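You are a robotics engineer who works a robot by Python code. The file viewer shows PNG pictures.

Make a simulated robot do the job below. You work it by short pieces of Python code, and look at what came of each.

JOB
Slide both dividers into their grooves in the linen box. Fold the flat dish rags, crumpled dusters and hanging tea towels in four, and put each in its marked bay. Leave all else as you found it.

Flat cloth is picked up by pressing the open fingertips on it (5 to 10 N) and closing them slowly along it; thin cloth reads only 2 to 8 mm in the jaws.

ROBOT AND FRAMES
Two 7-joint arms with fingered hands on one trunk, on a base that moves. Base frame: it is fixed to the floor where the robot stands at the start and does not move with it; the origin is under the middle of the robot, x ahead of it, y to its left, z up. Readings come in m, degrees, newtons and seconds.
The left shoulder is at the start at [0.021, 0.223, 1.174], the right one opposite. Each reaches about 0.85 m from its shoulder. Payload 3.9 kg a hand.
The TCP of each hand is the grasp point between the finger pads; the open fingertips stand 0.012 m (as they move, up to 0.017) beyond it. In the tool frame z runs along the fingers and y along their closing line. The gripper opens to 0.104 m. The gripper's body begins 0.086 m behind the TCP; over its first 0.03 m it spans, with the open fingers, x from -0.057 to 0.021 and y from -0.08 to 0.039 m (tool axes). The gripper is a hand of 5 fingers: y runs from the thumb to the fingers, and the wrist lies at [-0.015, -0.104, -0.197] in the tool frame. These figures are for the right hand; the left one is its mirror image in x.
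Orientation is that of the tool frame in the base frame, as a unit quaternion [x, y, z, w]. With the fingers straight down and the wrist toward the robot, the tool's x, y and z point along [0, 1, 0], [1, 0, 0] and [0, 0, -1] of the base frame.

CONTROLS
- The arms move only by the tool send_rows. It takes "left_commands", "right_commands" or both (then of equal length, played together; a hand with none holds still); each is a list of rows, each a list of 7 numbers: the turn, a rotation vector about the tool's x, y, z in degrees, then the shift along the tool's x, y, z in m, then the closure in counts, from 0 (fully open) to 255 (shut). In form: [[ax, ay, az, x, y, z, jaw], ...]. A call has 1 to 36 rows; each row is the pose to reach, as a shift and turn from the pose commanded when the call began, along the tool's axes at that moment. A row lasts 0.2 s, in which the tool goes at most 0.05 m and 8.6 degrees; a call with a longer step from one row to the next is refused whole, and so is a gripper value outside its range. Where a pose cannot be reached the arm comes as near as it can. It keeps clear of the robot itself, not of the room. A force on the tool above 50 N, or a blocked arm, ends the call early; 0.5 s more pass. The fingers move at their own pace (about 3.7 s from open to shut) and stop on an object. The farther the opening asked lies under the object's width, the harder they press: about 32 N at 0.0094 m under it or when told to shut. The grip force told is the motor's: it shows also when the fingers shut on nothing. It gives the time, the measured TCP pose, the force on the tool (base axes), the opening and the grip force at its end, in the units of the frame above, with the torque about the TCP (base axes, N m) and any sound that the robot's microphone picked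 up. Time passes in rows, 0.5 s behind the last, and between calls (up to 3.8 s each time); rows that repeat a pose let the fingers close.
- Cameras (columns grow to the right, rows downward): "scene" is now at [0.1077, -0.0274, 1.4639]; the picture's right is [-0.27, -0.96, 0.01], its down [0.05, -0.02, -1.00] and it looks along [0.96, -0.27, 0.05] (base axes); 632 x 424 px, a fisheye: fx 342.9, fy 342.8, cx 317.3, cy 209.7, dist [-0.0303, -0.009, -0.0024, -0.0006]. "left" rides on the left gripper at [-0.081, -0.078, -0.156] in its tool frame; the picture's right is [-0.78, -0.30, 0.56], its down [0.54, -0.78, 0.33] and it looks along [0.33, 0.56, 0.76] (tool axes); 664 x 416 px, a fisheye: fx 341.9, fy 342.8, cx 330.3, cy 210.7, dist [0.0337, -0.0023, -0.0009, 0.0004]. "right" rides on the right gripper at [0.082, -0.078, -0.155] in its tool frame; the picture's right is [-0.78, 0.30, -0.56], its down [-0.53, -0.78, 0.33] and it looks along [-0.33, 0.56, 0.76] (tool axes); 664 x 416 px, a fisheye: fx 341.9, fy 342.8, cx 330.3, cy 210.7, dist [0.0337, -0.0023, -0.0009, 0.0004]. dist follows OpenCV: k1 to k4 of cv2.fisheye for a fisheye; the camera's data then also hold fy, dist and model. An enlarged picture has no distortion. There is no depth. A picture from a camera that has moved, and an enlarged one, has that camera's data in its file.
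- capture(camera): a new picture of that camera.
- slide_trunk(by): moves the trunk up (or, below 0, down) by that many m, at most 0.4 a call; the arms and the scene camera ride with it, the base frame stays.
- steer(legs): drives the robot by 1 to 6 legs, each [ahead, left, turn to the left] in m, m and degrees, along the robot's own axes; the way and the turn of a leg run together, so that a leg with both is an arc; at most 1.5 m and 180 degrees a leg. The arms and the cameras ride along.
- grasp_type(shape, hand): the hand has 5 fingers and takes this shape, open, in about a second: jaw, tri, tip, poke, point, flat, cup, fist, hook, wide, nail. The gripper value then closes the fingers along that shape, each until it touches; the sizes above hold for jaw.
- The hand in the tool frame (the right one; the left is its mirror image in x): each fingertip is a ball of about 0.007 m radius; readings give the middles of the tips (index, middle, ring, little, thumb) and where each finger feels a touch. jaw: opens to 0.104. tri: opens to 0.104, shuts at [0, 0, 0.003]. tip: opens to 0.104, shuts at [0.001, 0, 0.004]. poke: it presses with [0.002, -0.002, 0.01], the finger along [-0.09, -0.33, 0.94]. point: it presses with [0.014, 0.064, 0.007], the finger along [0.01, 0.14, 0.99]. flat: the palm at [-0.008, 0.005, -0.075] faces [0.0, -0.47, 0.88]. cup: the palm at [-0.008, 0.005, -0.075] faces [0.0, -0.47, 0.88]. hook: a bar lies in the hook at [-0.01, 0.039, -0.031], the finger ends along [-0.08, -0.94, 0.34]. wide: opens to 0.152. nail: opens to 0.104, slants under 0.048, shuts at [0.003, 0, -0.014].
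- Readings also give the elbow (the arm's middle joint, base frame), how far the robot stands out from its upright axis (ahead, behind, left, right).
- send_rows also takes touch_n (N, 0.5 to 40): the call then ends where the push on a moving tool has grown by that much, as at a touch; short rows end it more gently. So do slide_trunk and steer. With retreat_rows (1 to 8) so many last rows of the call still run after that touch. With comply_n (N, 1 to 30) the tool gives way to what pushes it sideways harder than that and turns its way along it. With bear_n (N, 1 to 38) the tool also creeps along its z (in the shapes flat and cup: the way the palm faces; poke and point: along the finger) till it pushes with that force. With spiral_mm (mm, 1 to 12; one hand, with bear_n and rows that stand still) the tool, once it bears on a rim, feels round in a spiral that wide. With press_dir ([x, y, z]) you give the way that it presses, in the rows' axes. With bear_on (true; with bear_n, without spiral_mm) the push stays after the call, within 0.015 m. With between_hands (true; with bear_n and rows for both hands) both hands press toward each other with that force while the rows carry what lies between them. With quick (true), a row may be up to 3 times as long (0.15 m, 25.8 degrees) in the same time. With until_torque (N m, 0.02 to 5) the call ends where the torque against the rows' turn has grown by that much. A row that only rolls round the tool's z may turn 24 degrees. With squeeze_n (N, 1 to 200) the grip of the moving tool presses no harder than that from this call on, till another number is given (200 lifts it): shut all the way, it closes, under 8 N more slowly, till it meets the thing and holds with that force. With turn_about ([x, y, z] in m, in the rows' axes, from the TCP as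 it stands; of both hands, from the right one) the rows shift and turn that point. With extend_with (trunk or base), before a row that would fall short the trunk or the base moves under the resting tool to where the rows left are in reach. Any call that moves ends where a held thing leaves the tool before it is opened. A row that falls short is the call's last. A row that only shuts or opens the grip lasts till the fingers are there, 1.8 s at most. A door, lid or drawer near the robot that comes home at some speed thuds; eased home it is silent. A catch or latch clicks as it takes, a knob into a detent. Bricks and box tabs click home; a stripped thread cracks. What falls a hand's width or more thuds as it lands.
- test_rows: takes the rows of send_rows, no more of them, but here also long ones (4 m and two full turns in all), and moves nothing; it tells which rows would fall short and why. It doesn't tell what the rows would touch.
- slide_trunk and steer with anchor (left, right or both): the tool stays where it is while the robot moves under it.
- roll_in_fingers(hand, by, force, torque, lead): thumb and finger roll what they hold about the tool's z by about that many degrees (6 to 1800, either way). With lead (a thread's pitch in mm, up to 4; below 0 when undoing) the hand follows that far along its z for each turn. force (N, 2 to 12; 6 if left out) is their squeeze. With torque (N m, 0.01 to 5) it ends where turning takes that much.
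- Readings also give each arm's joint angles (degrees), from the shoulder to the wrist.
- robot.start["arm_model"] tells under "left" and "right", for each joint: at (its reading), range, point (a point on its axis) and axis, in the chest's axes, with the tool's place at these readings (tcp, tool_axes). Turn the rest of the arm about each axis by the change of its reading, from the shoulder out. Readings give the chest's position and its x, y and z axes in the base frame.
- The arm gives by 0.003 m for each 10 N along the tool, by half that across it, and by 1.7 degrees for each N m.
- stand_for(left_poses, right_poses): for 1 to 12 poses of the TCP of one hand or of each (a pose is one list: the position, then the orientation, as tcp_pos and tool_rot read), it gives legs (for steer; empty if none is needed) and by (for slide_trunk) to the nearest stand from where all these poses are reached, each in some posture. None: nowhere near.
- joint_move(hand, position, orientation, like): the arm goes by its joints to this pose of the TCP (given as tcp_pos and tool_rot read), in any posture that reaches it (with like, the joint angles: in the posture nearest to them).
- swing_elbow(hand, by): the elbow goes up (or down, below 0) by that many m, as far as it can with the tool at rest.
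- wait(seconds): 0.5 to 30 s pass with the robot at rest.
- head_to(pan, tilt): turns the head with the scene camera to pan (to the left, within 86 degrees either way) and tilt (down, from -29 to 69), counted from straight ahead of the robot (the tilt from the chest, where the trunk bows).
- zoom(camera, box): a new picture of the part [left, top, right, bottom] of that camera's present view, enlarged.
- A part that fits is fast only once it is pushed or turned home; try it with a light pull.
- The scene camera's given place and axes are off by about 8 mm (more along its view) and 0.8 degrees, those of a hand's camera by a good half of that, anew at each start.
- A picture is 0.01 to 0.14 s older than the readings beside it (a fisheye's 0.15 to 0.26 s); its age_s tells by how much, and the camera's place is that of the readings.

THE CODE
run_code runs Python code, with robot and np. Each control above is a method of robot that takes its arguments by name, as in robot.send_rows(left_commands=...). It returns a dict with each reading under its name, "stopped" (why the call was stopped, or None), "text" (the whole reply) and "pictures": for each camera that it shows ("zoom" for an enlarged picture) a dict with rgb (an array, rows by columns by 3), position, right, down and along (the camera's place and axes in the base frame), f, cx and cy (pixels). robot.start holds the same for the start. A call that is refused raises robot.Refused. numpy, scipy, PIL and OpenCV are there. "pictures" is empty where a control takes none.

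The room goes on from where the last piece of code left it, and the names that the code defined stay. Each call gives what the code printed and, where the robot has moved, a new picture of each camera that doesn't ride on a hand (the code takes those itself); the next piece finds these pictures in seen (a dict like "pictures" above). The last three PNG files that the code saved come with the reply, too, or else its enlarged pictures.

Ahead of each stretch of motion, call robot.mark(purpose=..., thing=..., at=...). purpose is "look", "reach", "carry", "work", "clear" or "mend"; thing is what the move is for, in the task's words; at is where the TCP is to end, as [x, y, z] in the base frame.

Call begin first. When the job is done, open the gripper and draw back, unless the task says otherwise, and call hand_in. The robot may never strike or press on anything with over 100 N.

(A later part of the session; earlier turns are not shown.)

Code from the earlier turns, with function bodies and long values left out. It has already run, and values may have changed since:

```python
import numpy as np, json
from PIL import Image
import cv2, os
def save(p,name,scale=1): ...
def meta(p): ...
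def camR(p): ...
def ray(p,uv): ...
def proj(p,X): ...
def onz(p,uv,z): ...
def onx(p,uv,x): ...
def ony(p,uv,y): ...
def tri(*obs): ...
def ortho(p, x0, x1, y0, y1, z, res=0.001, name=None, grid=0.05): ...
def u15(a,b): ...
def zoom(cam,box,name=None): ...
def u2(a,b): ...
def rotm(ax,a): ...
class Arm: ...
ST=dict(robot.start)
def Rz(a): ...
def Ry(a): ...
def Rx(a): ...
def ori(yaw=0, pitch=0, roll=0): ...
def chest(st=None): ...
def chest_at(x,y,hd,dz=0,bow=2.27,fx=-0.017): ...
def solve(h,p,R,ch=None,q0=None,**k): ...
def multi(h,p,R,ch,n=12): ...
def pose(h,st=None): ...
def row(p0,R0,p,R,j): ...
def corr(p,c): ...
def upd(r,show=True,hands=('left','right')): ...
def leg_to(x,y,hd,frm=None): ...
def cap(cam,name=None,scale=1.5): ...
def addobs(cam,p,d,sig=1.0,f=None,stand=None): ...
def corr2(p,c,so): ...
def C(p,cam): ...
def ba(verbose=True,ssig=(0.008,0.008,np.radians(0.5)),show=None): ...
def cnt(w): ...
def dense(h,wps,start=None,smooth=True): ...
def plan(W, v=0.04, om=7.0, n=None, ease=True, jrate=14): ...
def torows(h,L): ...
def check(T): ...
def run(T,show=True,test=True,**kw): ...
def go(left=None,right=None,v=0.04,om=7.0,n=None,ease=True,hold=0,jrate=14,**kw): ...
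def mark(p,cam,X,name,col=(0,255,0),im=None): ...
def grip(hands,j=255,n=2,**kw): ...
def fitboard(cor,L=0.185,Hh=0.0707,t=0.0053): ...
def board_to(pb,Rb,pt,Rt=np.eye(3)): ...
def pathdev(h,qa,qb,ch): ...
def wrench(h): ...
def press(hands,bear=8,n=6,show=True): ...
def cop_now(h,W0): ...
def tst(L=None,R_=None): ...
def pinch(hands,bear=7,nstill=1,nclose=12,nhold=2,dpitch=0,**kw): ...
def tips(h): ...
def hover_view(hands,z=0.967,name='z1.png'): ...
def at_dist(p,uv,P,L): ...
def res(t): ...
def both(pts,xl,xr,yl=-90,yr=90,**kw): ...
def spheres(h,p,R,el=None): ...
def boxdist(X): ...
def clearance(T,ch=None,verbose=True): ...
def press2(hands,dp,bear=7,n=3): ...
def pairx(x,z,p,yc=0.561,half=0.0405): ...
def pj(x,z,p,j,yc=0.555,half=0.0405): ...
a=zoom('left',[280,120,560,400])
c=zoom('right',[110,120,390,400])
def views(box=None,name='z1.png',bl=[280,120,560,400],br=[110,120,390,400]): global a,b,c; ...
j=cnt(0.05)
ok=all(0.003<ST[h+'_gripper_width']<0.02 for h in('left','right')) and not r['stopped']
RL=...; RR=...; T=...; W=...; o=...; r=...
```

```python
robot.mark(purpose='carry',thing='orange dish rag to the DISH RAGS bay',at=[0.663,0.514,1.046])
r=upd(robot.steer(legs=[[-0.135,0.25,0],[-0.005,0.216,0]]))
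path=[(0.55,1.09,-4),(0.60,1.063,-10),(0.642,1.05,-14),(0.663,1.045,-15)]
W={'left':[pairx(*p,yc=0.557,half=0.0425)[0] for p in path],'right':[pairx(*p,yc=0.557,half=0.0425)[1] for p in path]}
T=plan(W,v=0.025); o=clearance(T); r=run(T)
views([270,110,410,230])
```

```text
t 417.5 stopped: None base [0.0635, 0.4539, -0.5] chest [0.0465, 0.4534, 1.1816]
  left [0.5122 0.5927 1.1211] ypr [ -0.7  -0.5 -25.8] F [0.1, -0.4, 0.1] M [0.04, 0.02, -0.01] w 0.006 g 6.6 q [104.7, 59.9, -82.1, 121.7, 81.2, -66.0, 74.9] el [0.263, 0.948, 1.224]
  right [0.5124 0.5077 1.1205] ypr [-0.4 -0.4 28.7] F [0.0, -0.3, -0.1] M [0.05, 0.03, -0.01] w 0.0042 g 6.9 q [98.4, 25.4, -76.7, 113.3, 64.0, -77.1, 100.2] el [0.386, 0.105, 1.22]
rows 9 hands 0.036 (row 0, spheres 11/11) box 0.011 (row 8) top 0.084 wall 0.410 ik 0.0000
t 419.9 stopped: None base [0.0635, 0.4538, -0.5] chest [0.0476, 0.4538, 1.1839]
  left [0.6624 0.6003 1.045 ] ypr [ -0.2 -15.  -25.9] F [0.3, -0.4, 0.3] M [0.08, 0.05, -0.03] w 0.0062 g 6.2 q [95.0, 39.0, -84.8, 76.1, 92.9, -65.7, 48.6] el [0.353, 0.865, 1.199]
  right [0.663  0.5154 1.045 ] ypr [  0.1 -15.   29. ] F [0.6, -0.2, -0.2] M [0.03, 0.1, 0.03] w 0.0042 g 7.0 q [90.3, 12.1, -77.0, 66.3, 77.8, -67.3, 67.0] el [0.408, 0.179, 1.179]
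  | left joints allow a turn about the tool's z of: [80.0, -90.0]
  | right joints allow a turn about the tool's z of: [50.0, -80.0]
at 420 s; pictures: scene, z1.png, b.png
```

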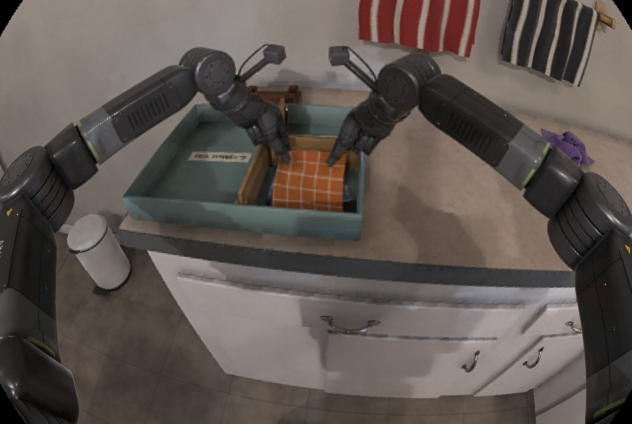

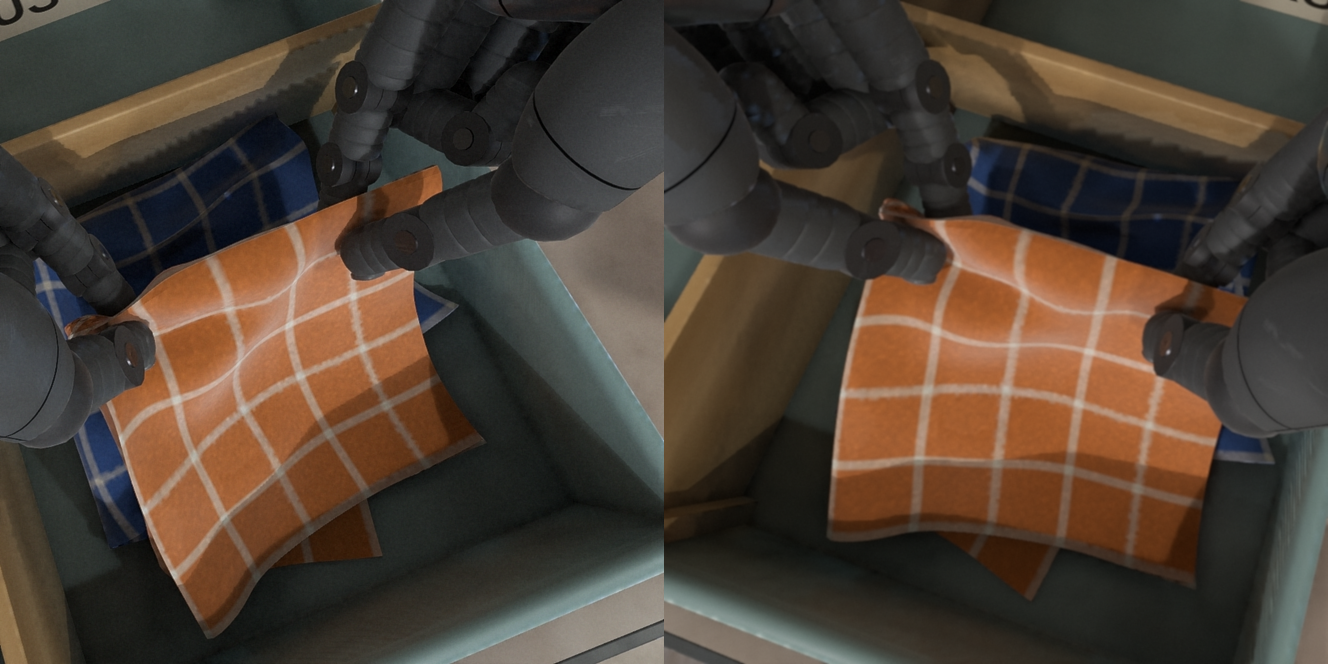

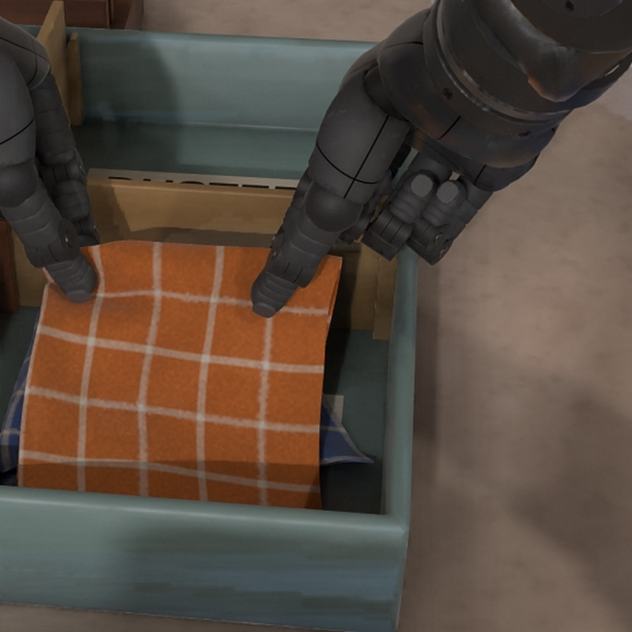

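```python
robot.mark(purpose='clear',thing='orange dish rag',at=[0.68,0.51,1.10])
j=cnt(0.032)
path=[(0.667,1.046,-15,cnt(0.012)),(0.678,1.052,-15,j),(0.68,1.10,-10,j)]
W={'left':[pj(*p,yc=0.557,half=0.0425)[0] for p in path],'right':[pj(*p,yc=0.557,half=0.0425)[1] for p in path]}
T=plan(W,v=0.02); o=clearance(T); r=run(T)
views([270,110,410,230]); o=ortho(C(a,'left'),0.53,0.75,0.45,0.67,0.995,res=0.0004,name='o.png')
```

```text
rows 10 hands 0.037 (row 0, spheres 11/11) box 0.008 (row 4) top 0.084 wall 0.395 ik 0.0000
t 422.7 stopped: None base [0.0635, 0.4538, -0.5] chest [0.048, 0.4538, 1.1818]
  left [0.681  0.6001 1.1004] ypr [  0.3 -10.1 -26.1] F [0.3, 0.0, 0.2] M [0.0, 0.04, -0.04] w 0.0315 g 0.1 q [100.4, 37.5, -84.2, 73.1, 93.3, -66.5, 47.7] el [0.355, 0.858, 1.223]
  right [0.6799 0.5143 1.1005] ypr [  0.1 -10.   29. ] F [0.3, -0.2, -0.1] M [0.03, 0.07, 0.01] w 0.0319 g 0.1 q [95.8, 11.0, -76.2, 63.6, 78.3, -68.0, 65.0] el [0.408, 0.185, 1.208]
  | left joints allow a turn about the tool's z of: [80.0, -80.0]
  | right joints allow a turn about the tool's z of: [50.0, -80.0]
at 423 s; pictures: scene, z1.png, b.png, o.png
```

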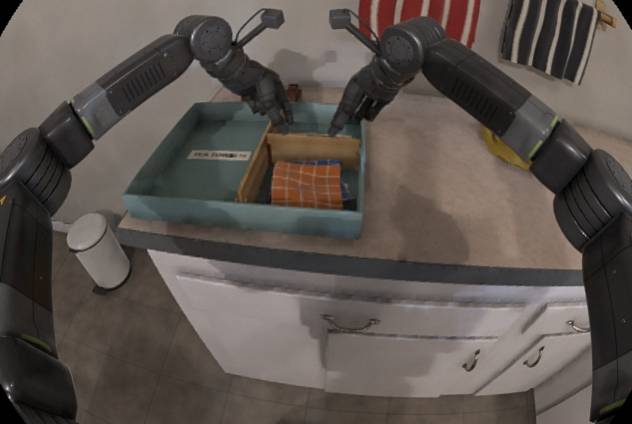

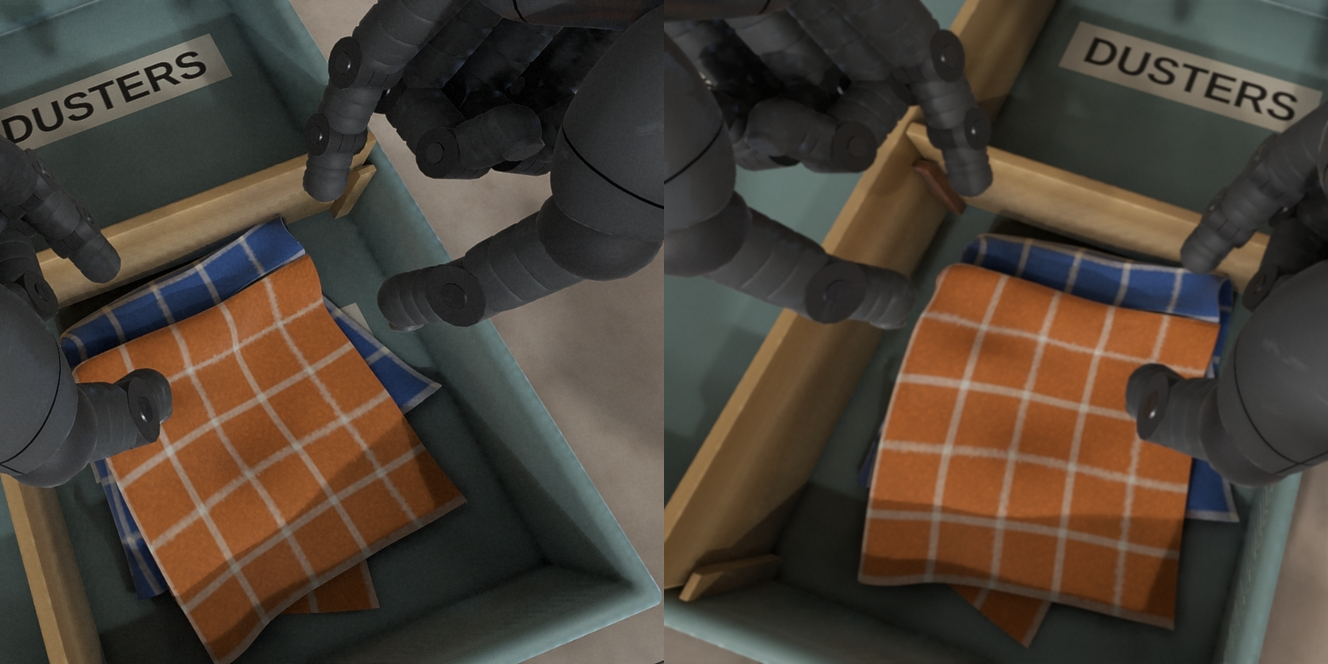

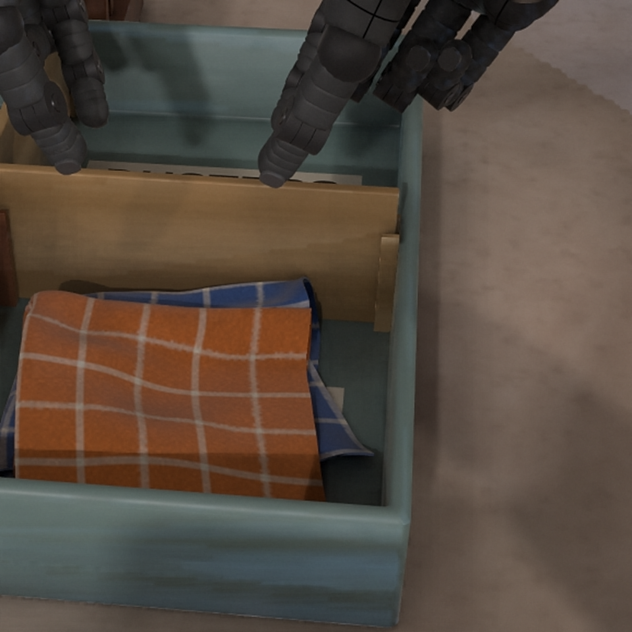

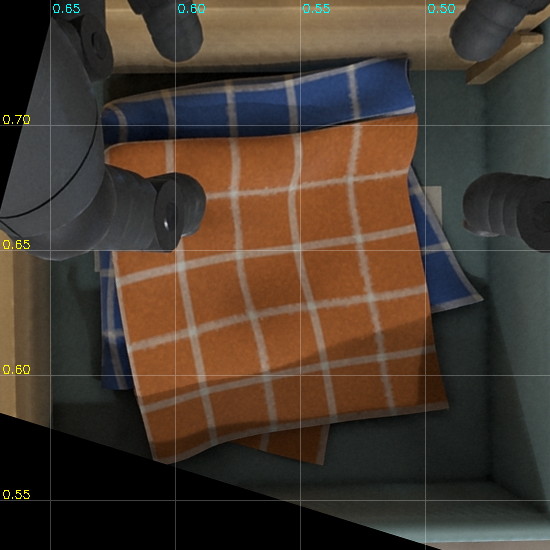

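```python
robot.mark(purpose='reach',thing='yellow duster',at=[0.86,0.05,1.0])
r=upd(robot.steer(legs=[leg_to(0.2,0.0,0)]))
s=cap('scene','s.png',2); a=cap('left','l.png',1.5); c=cap('right','c.png',1.5)
```

```text
t 426.2 stopped: None base [0.2025, 0.0095, 0.3] chest [0.1868, 0.0079, 1.1818]
  left [0.8174 0.1618 1.1002] ypr [  1.2 -10.1 -26.2] F [0.4, -0.1, 0.1] M [0.02, 0.04, -0.04] w 0.0315 g 0.1 q [100.4, 37.5, -84.2, 73.3, 93.2, -66.5, 47.8] el [0.489, 0.416, 1.223]
  right [0.8179 0.0764 1.1001] ypr [  0.8 -10.1  28.9] F [0.3, -0.2, -0.1] M [0.03, 0.07, 0.01] w 0.0319 g 0.1 q [95.8, 11.0, -76.1, 63.6, 78.3, -68.0, 65.0] el [0.551, -0.257, 1.207]
at 426 s; pictures: scene, s.png, l.png, c.png
```

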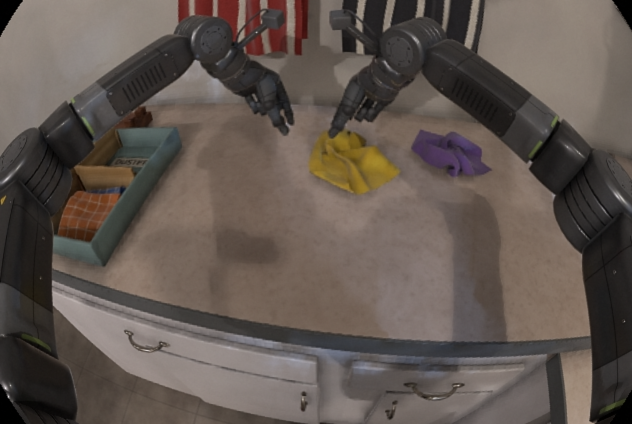

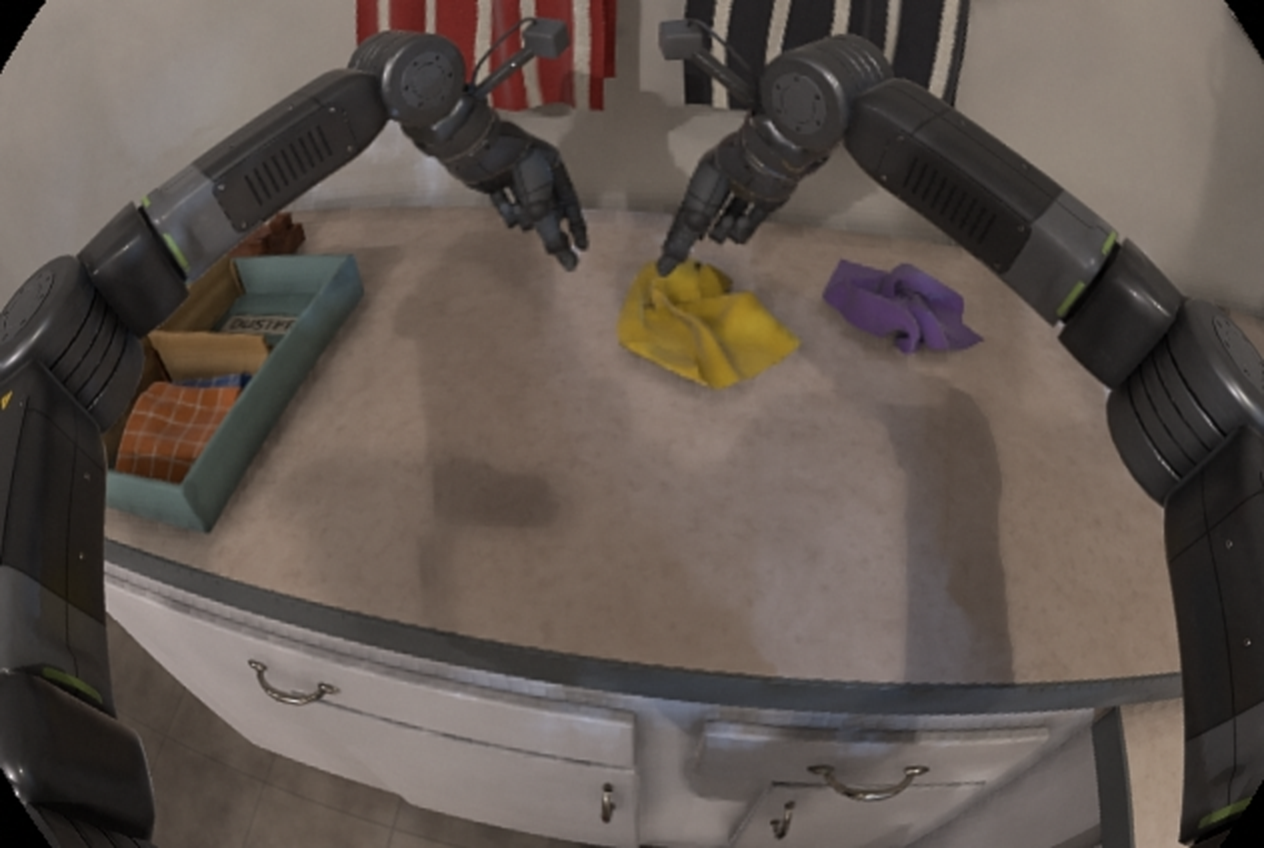

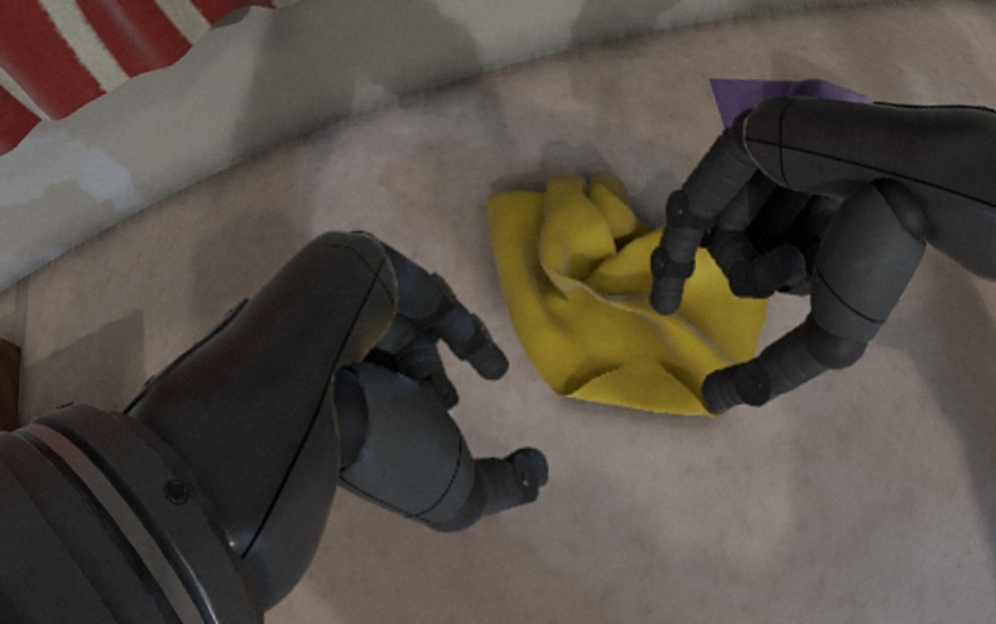

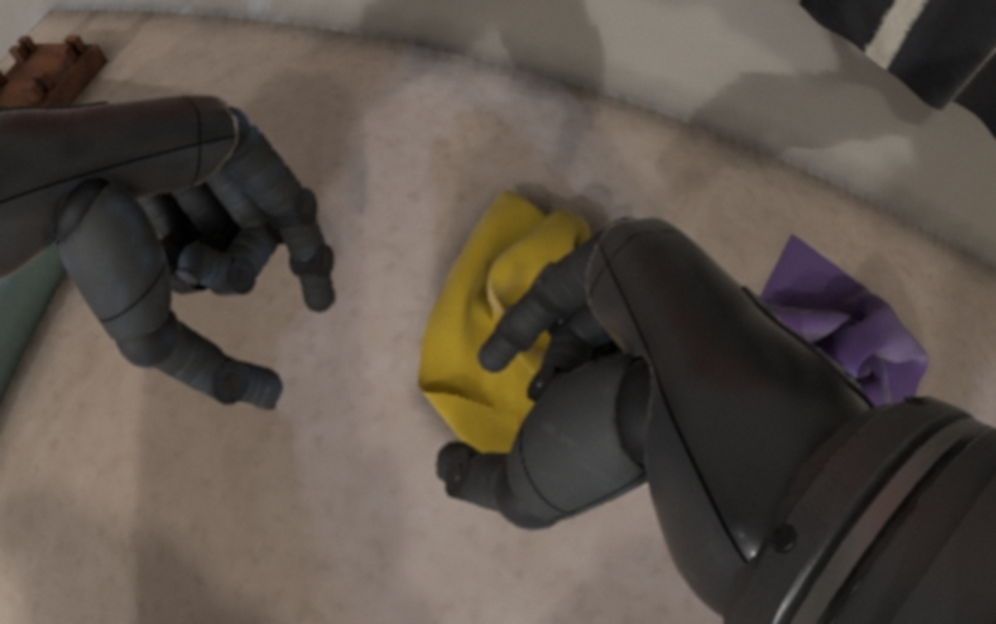

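```python
def enh(p,name,g=1.0):
    im=np.asarray(p['rgb']).astype(np.uint8)
    lab=cv2.cvtColor(im,cv2.COLOR_RGB2LAB); lab[...,0]=cv2.createCLAHE(3.0,(4,4)).apply(lab[...,0]); im=cv2.cvtColor(lab,cv2.COLOR_LAB2RGB)
    if name: Image.fromarray(im).save(name)
    return im
b=zoom('scene',[300,110,405,205]); enh(b,'b.png'); a=zoom('left',[315,100,525,290]); enh(a,'a.png'); b2=zoom('scene',[400,110,500,195]); enh(b2,'b2.png')
```

```text
at 426 s; pictures: b.png, a.png, b2.png
```

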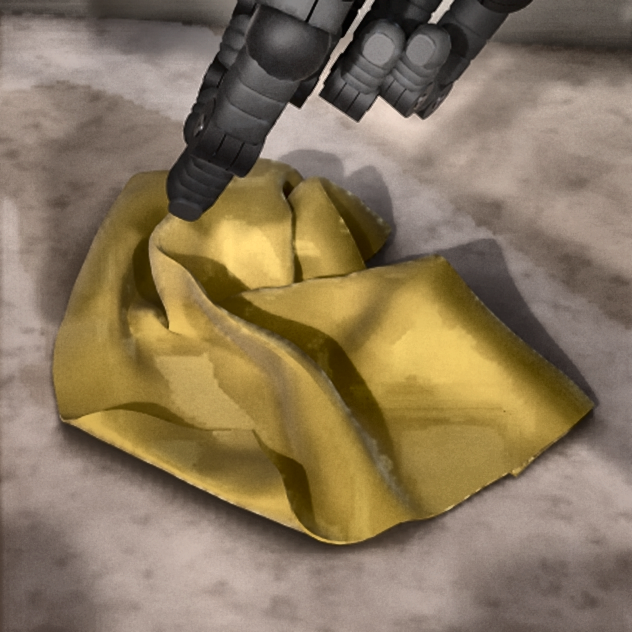

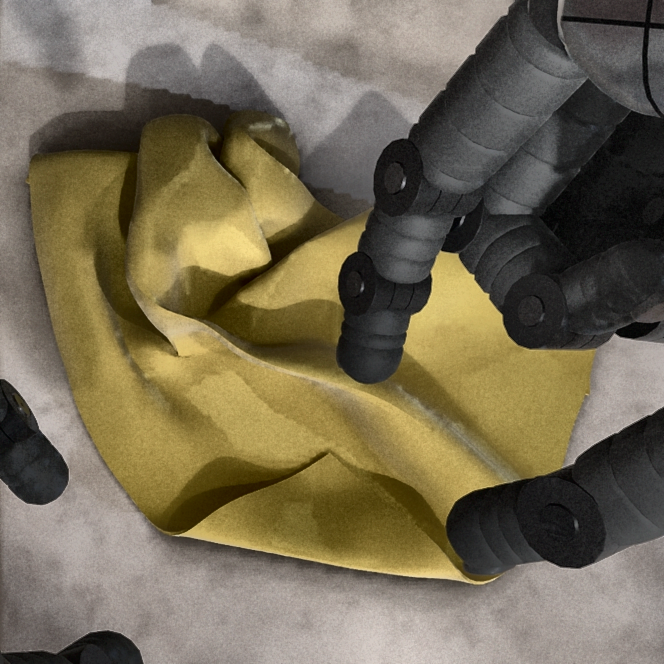

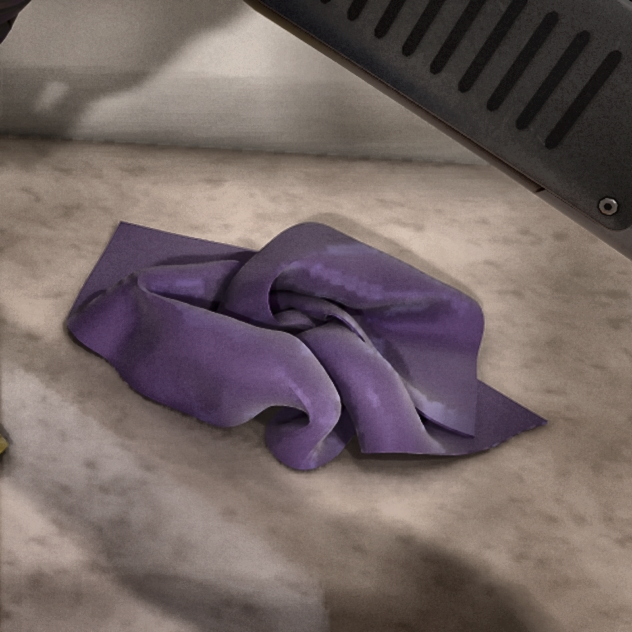

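```python
B=C(b,'scene');A=C(a,'left')
print('P',tri((B,(254,428)),(A,(329,451))))
print('foldL',tri((B,(62,418)),(A,(168,533))))
print('foldR',tri((B,(335,544)),(A,(490,583))))
print('notch',tri((B,(517,477)),(A,(589,395))))
print('farleft',tri((B,(133,176)),(A,(32,155))))
for nm,uv in[('tipR',(595,405)),('notch',(517,477)),('back',(442,256))]:
    print(nm,[onz(B,uv,z).round(3) for z in(0.968,0.98,1.0)])
o=ortho(B,0.76,1.04,-0.10,0.18,0.975,res=0.0004,name='o.png')
b3=zoom('scene',[355,150,405,200]); enh(b3,'b3.png')
```

```text
P (array([0.8541, 0.0604, 0.9692]), [0.001, 0.001])
foldL (array([0.8432, 0.1262, 0.9756]), [0.0005, 0.0005])
foldR (array([0.7952, 0.0292, 0.9685]), [0.0027, 0.0027])
notch (array([ 0.843 , -0.0328,  0.9664]), [0.0006, 0.0006])
farleft (array([1.0097, 0.1232, 0.9753]), [0.0018, 0.0018])
tipR [array([ 0.887, -0.061,  0.968]), array([ 0.871, -0.058,  0.98 ]), array([ 0.843, -0.055,  1.   ])]
notch [array([ 0.842, -0.033,  0.968]), array([ 0.827, -0.031,  0.98 ]), array([ 0.802, -0.029,  1.   ])]
back [array([ 0.977, -0.004,  0.968]), array([ 0.958, -0.003,  0.98 ]), array([ 0.927, -0.002,  1.   ])]
at 426 s; pictures: o.png, b3.png
```

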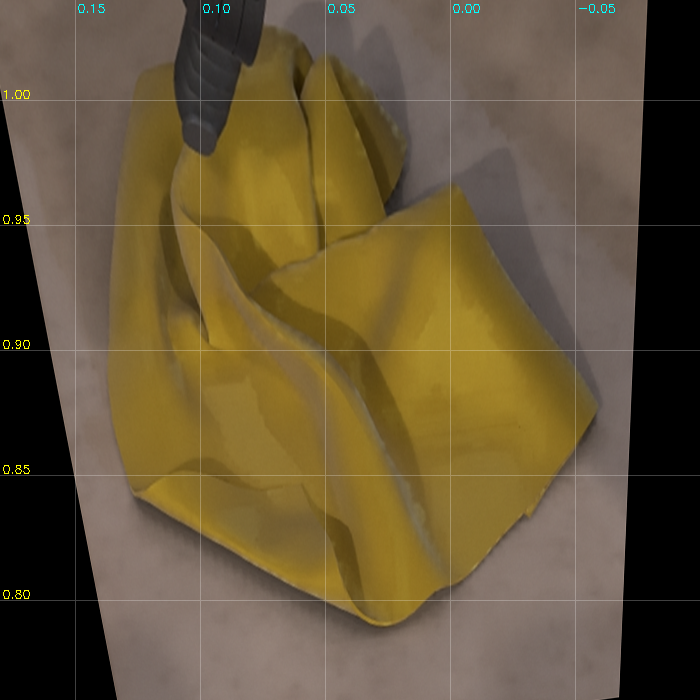

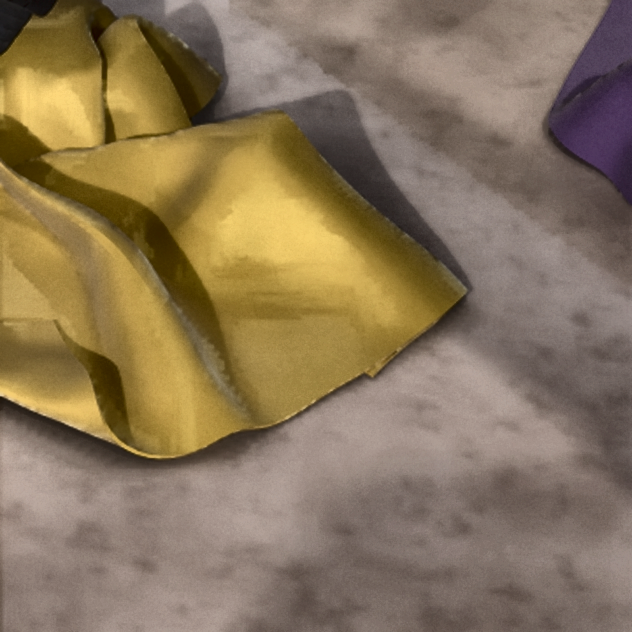

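```python
a=zoom('left',[365,215,490,300]); enh(a,'a.png'); b=zoom('scene',[305,155,370,200]); enh(b,'b.png'); c=zoom('right',[270,225,370,315]); enh(c,'c.png')
```

```text
at 426 s; pictures: a.png, b.png, c.png
```

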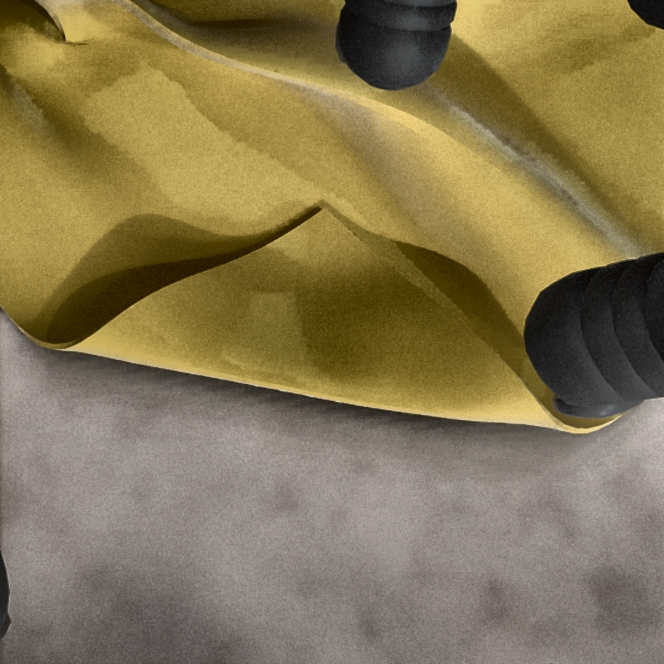

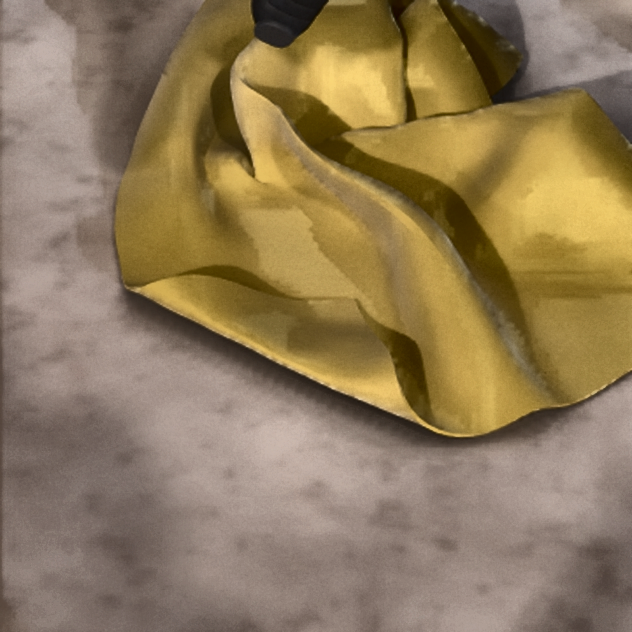

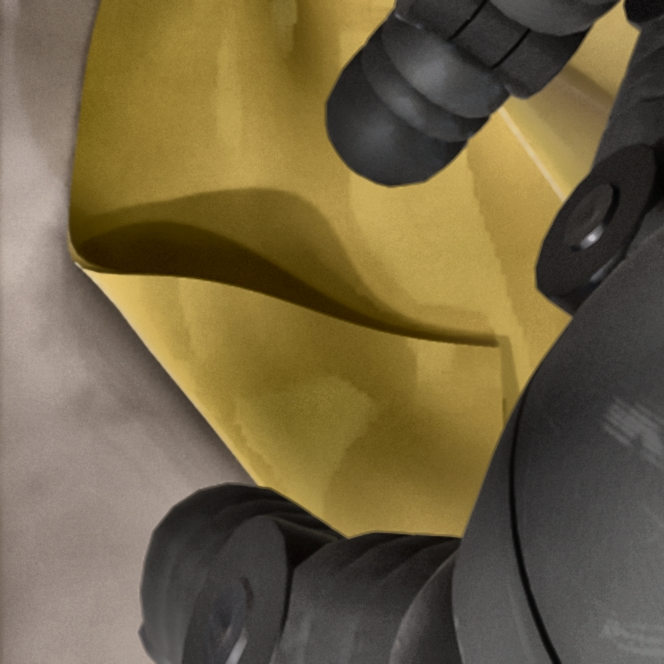

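```python
def curve3d(P1,c1,P2,c2):
    c2=np.array(c2,float); t=np.linspace(0,len(c2)-1,200); d=np.c_[np.interp(t,np.arange(len(c2)),c2[:,0]),np.interp(t,np.arange(len(c2)),c2[:,1])]
    out=[]
    for uv in c1:
        res=[tri((P1,uv),(P2,q)) for q in d]; k=int(np.argmin([r_[1][0] for r_ in res])); out.append((res[k][0].round(4).tolist(),res[k][1][0]))
    return out
B=C(b,'scene');A=C(a,'left');Rr=C(c,'right')
print('P',tri((B,(356,298)),(A,(323,207)),(Rr,(497,346))))
lb=[(356,298),(320,299),(285,296),(250,288),(220,278),(190,274),(160,280),(135,288)]
la=[(323,207),(285,235),(240,257),(190,277),(145,299),(105,328),(72,347)]
lc=[(497,346),(440,342),(380,331),(320,312),(260,292),(200,278),(140,274),(90,269)]
for q in curve3d(Rr,lc,B,lb): print(q)
rb=[(356,298),(375,325),(388,355),(398,380),(410,405),(425,424),(445,434)]
ra=[(323,207),(370,238),(415,272),(455,308),(495,355),(530,398),(560,427)]
for q in curve3d(B,rb,A,ra): print(q)
```

```text
P (array([0.8521, 0.0616, 0.9703]), [0.0019, 0.001, 0.0019])
([0.8505, 0.063, 0.9716], 0.0001)
([0.848, 0.0712, 0.9726], 0.0)
([0.8462, 0.0801, 0.974], 0.0)
([0.8453, 0.0891, 0.9763], 0.0)
([0.8442, 0.0982, 0.9798], 0.0)
([0.8428, 0.1067, 0.9817], 0.0001)
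([0.8406, 0.1153, 0.9805], 0.0)
([0.8395, 0.1228, 0.9777], 0.0)
([0.8432, 0.0592, 0.9778], 0.0)
([0.8273, 0.0524, 0.9812], 0.0)
([0.8299, 0.0483, 0.9685], 0.0)
([0.8375, 0.0452, 0.9532], 0.0)
([0.8321, 0.0409, 0.9486], 0.0)
([0.8334, 0.0369, 0.9402], 0.0009)
([0.8338, 0.0326, 0.9353], 0.003)
at 426 s; pictures: none, as the robot has not moved
```

```python
pts=np.array([onz(A,uv,0.975) for uv in[(72,350),(200,372),(330,398),(450,417),(570,432)]]); print(pts.round(4))
d=pts[0]-pts[-1]; d/=np.linalg.norm(d); nrm=np.array([d[1],-d[0],0]); yaw=np.degrees(np.arctan2(nrm[1],nrm[0])); Pc=np.array([0.852,0.0616,0.975])
M=Pc-nrm*((Pc-pts[2])@nrm); print(M,yaw,(Pc-M)@nrm)
robot.mark(purpose='reach',thing='yellow duster, near corner',at=[0.82,0.075,0.98])
r=upd(robot.steer(legs=[leg_to(0.203,0.11,0)]))
G=M+0.008*nrm; j=cnt(0.026); RL=ori(yaw,2,0)
W={'left':[((0.80,0.2,1.09),ori(-8,-4,-18),j),((G[0]-0.003,G[1]+0.01,1.04),RL,j),((G[0],G[1],0.998),RL,j)],
   'right':[((0.78,0.03,1.10),ori(15,-5,20),j),((0.73,-0.13,1.10),ori(35,0,12),j),((0.72,-0.15,1.10),ori(40,0,10),j)]}
T=plan(W); o=clearance(T); assert o[:,0].min()>0.02; r=run(T)
hv=hover_view(['left'],z=0.972)
```

```text
[[0.8411 0.1216 0.975 ]
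 [0.8287 0.0997 0.975 ]
 [0.8158 0.0784 0.975 ]
 [0.8051 0.0589 0.975 ]
 [0.7954 0.0395 0.975 ]]
[0.8172 0.081  0.975 ] -29.14025532686833 0.039796107916188435
t 427.9 stopped: None base [0.2017, 0.1071, 0.4] chest [0.1871, 0.1107, 1.1818]
  left [0.8184 0.2625 1.0999] ypr [  0.9 -10.  -26.2] F [0.4, -0.1, 0.0] M [0.0, 0.03, -0.03] w 0.0315 g 0.1 q [100.4, 37.6, -84.2, 73.3, 93.2, -66.5, 47.8] el [0.491, 0.516, 1.223]
  right [0.8184 0.1769 1.0998] ypr [  0.5 -10.1  28.8] F [0.3, -0.2, -0.2] M [0.05, 0.04, 0.01] w 0.0319 g 0.0 q [95.8, 11.0, -76.2, 63.5, 78.3, -68.0, 65.0] el [0.55, -0.157, 1.207]
rows 12 hands 0.044 (row 0, spheres 11/11) box 0.096 (row 11) top 0.060 wall 0.257 ik 0.0000
t 431.6 stopped: None base [0.2018, 0.107, 0.4] chest [0.1866, 0.1059, 1.1816]
  left [0.8244 0.0763 0.9974] ypr [-29.3   1.9   0.1] F [0.4, -0.2, -0.1] M [0.01, 0.03, -0.01] w 0.0294 g 0.0 q [95.4, 12.6, -93.7, 68.9, 73.9, -54.4, 33.5] el [0.546, 0.384, 1.199]
  right [ 0.7197 -0.1521  1.0993] ypr [39.8  0.1 10.2] F [0.2, -0.2, -0.1] M [0.03, 0.04, 0.0] w 0.0265 g 0.1 q [89.1, 57.6, -65.4, 88.8, 101.8, -76.5, -4.7] el [0.417, -0.381, 1.18]
  | left joints allow a turn about the tool's z of: [60.0, -90.0]
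  | right joints allow a turn about the tool's z of: [170.0, -80.0]
left tips on top [[0.8425, 0.0652], [0.8062, 0.0865]]
at 432 s; pictures: scene, z1.png
```

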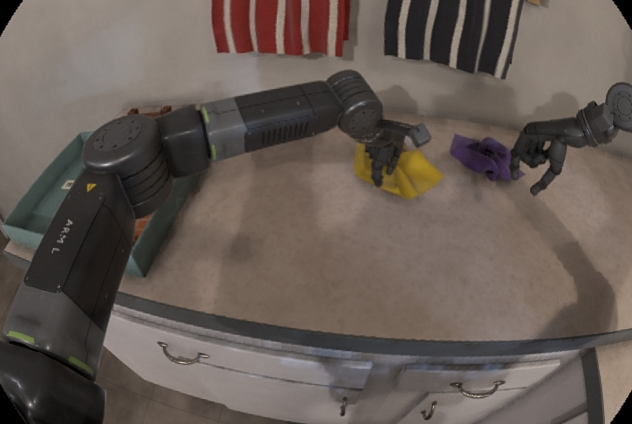

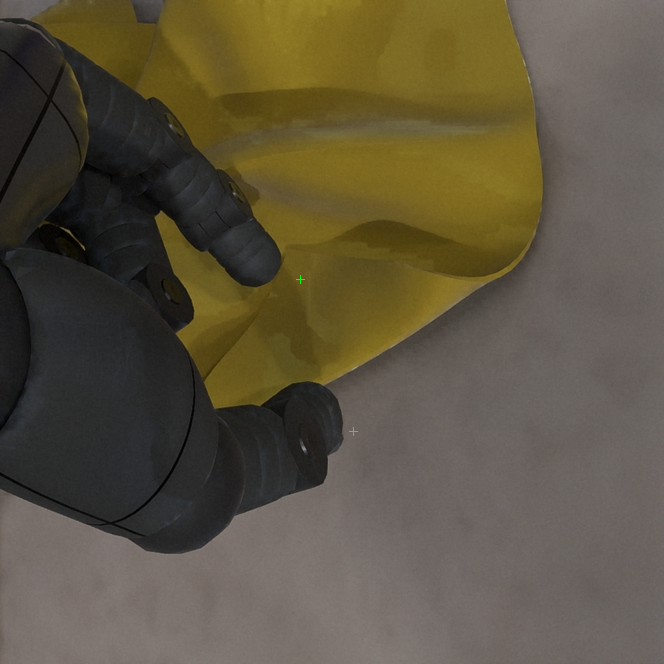

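```python
r=go(left=[((G[0]-0.002,G[1]+0.001,0.984),RL)],v=0.012)
r=pinch(['left'],bear=4,nstill=3,nclose=7,nhold=2,squeeze_n=15)
a=zoom('left',[280,150,500,370],'a.png')
```

```text
t 432.5 stopped: None base [0.2018, 0.107, 0.4] chest [0.1867, 0.1057, 1.1816]
  left [0.8221 0.0773 0.9846] ypr [-29.3   1.9   0.1] F [0.3, -0.3, 0.0] M [0.05, 0.03, 0.0] w 0.0294 g 0.0 q [94.3, 13.0, -94.1, 69.8, 72.4, -53.5, 34.5] el [0.546, 0.387, 1.193]
  | left joints allow a turn about the tool's z of: [60.0, -90.0]
t 436.9 stopped: None base [0.2017, 0.107, 0.4] chest [0.1859, 0.1057, 1.1817]
  left [0.8219 0.077  0.9772] ypr [-29.3   2.    0. ] F [0.0, 0.2, 4.9] M [0.01, 0.0, 0.0] w 0.0069 g 14.9 q [93.4, 13.0, -94.2, 69.7, 71.6, -52.9, 34.7] el [0.546, 0.386, 1.188]
  | left_mean force: [0.45, -0.19, 2.59]
  | right_mean force: [0.41, -0.09, -0.16]
  | left joints allow a turn about the tool's z of: [60.0, -90.0]
left tips [-0.0013, 0.0049, 0.0021] [0.0003, -0.0042, 0.0009]
at 437 s; pictures: scene, a.png
```

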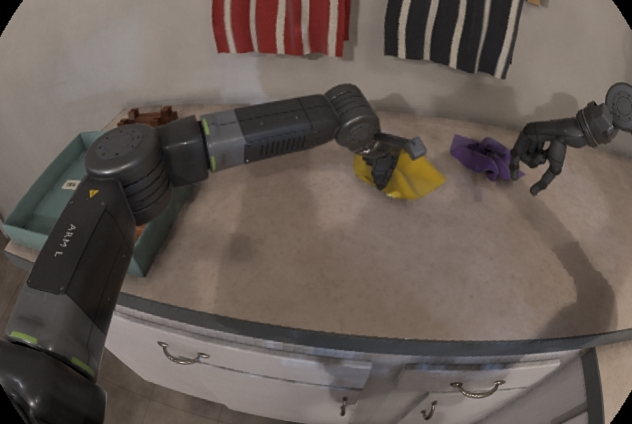

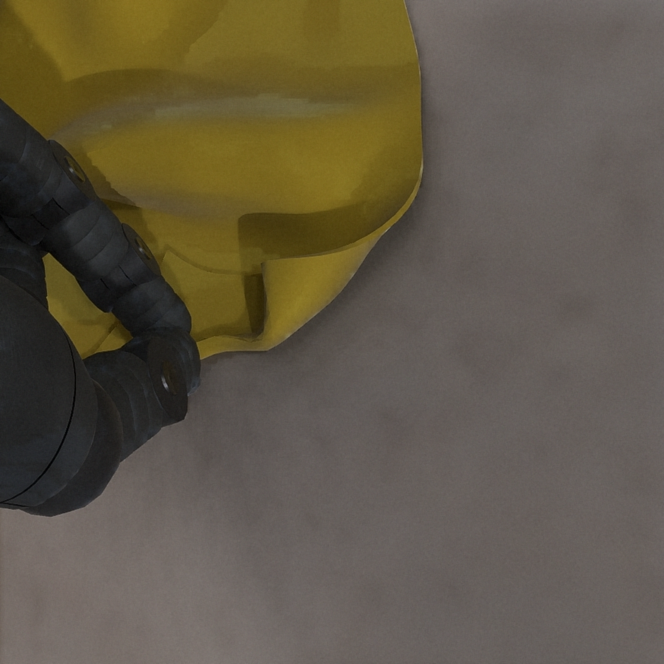

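```python
robot.mark(purpose='work',thing='yellow duster, spread',at=[0.59,0.14,1.0])
r=go(left=[((0.805,0.082,1.003),RL),((0.70,0.11,1.008),ori(-32,0)),((0.59,0.14,1.0),ori(-38,0))],v=0.03)
a=zoom('left',[260,40,600,380]); enh(a,'a.png'); b=zoom('scene',[260,150,400,290]); enh(b,'b.png'); c=cap('right','c.png',1.5)
```

```text
t 438.2 stopped: stopped in row 4 (left hand): the held thing left the tool; the commanded pose is now the measured one base [0.2017, 0.107, 0.4] chest [0.1861, 0.1063, 1.1816]
  left [0.78   0.0897 1.0039] ypr [-29.1   1.7  -0.1] F [0.4, -0.4, 0.0] M [0.07, 0.06, -0.01] w 0.0 g 4.9 q [96.4, 19.1, -93.1, 83.3, 69.6, -57.8, 42.2] el [0.538, 0.42, 1.204]
  | left joints allow a turn about the tool's z of: [80.0, -110.0]
  | stopped in row 4 (left hand): the held thing left the tool; the commanded pose is now the measured one
at 438 s; pictures: scene, a.png, b.png, c.png
```

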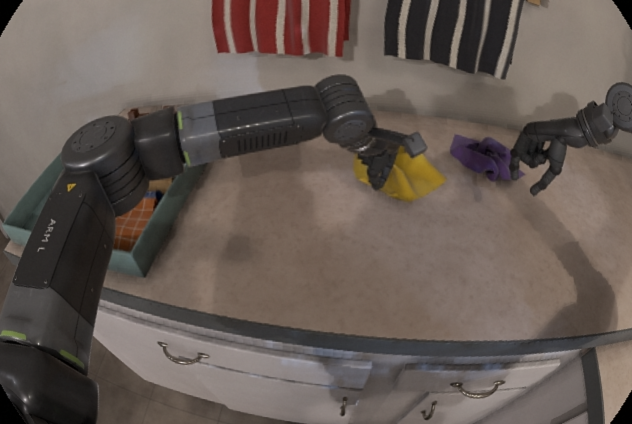

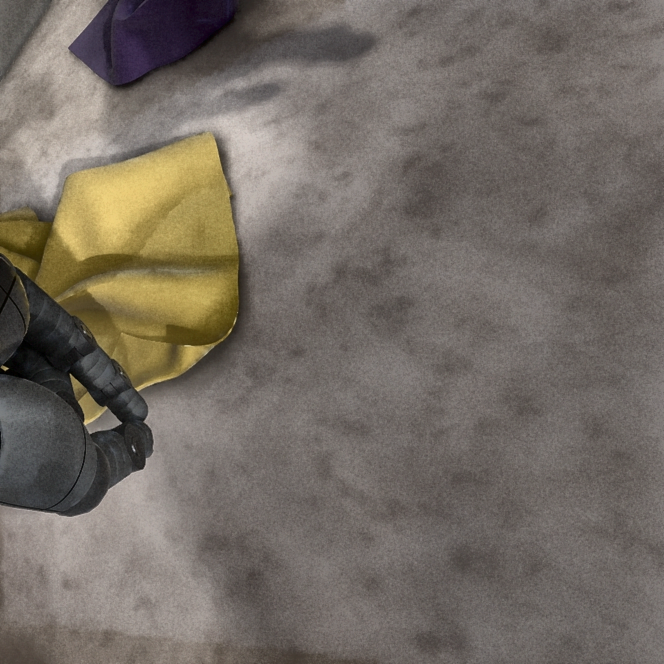

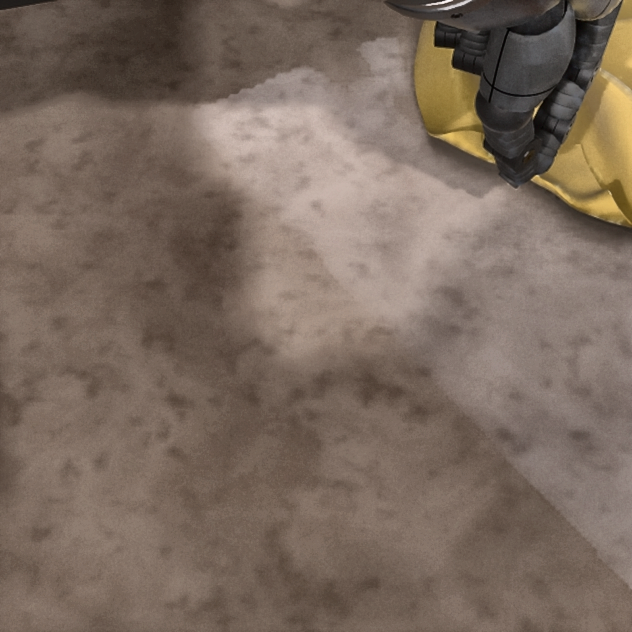

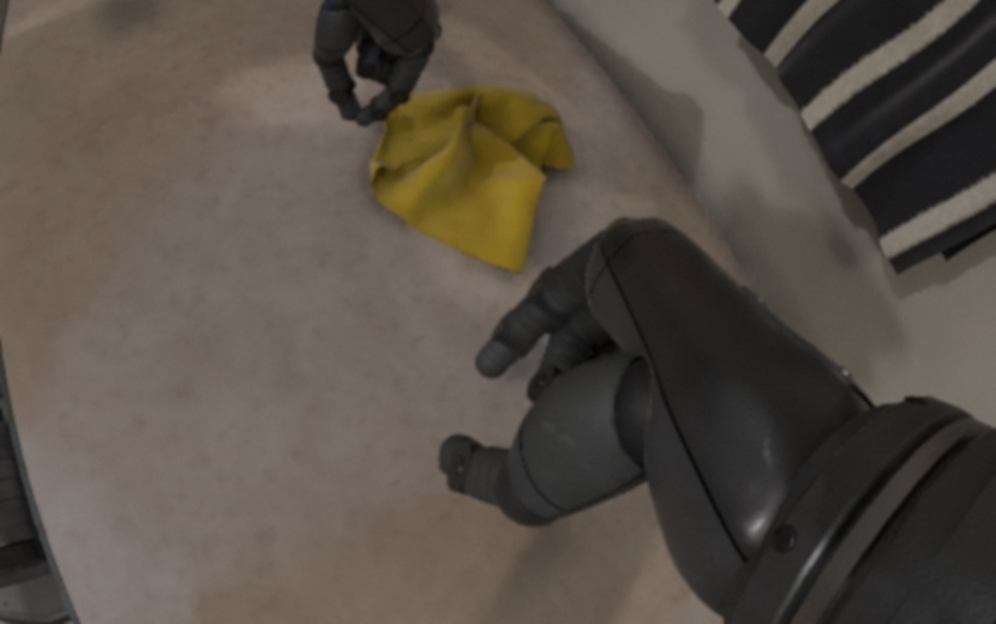

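```python
a=zoom('left',[270,150,410,290]); enh(a,'a.png'); b=zoom('scene',[345,140,450,220]); enh(b,'b.png'); c=zoom('right',[235,45,395,195]); enh(c,'c.png'); print(ST['left_fingertips'])
```

```text
[[-0.0014, 0.0073, 0.0035], [0.0083, -0.0045, -0.0479], [0.0255, -0.0078, -0.0558], [0.0358, -0.0089, -0.0619], [0.0009, -0.0064, 0.0033]]
at 438 s; pictures: a.png, b.png, c.png
```

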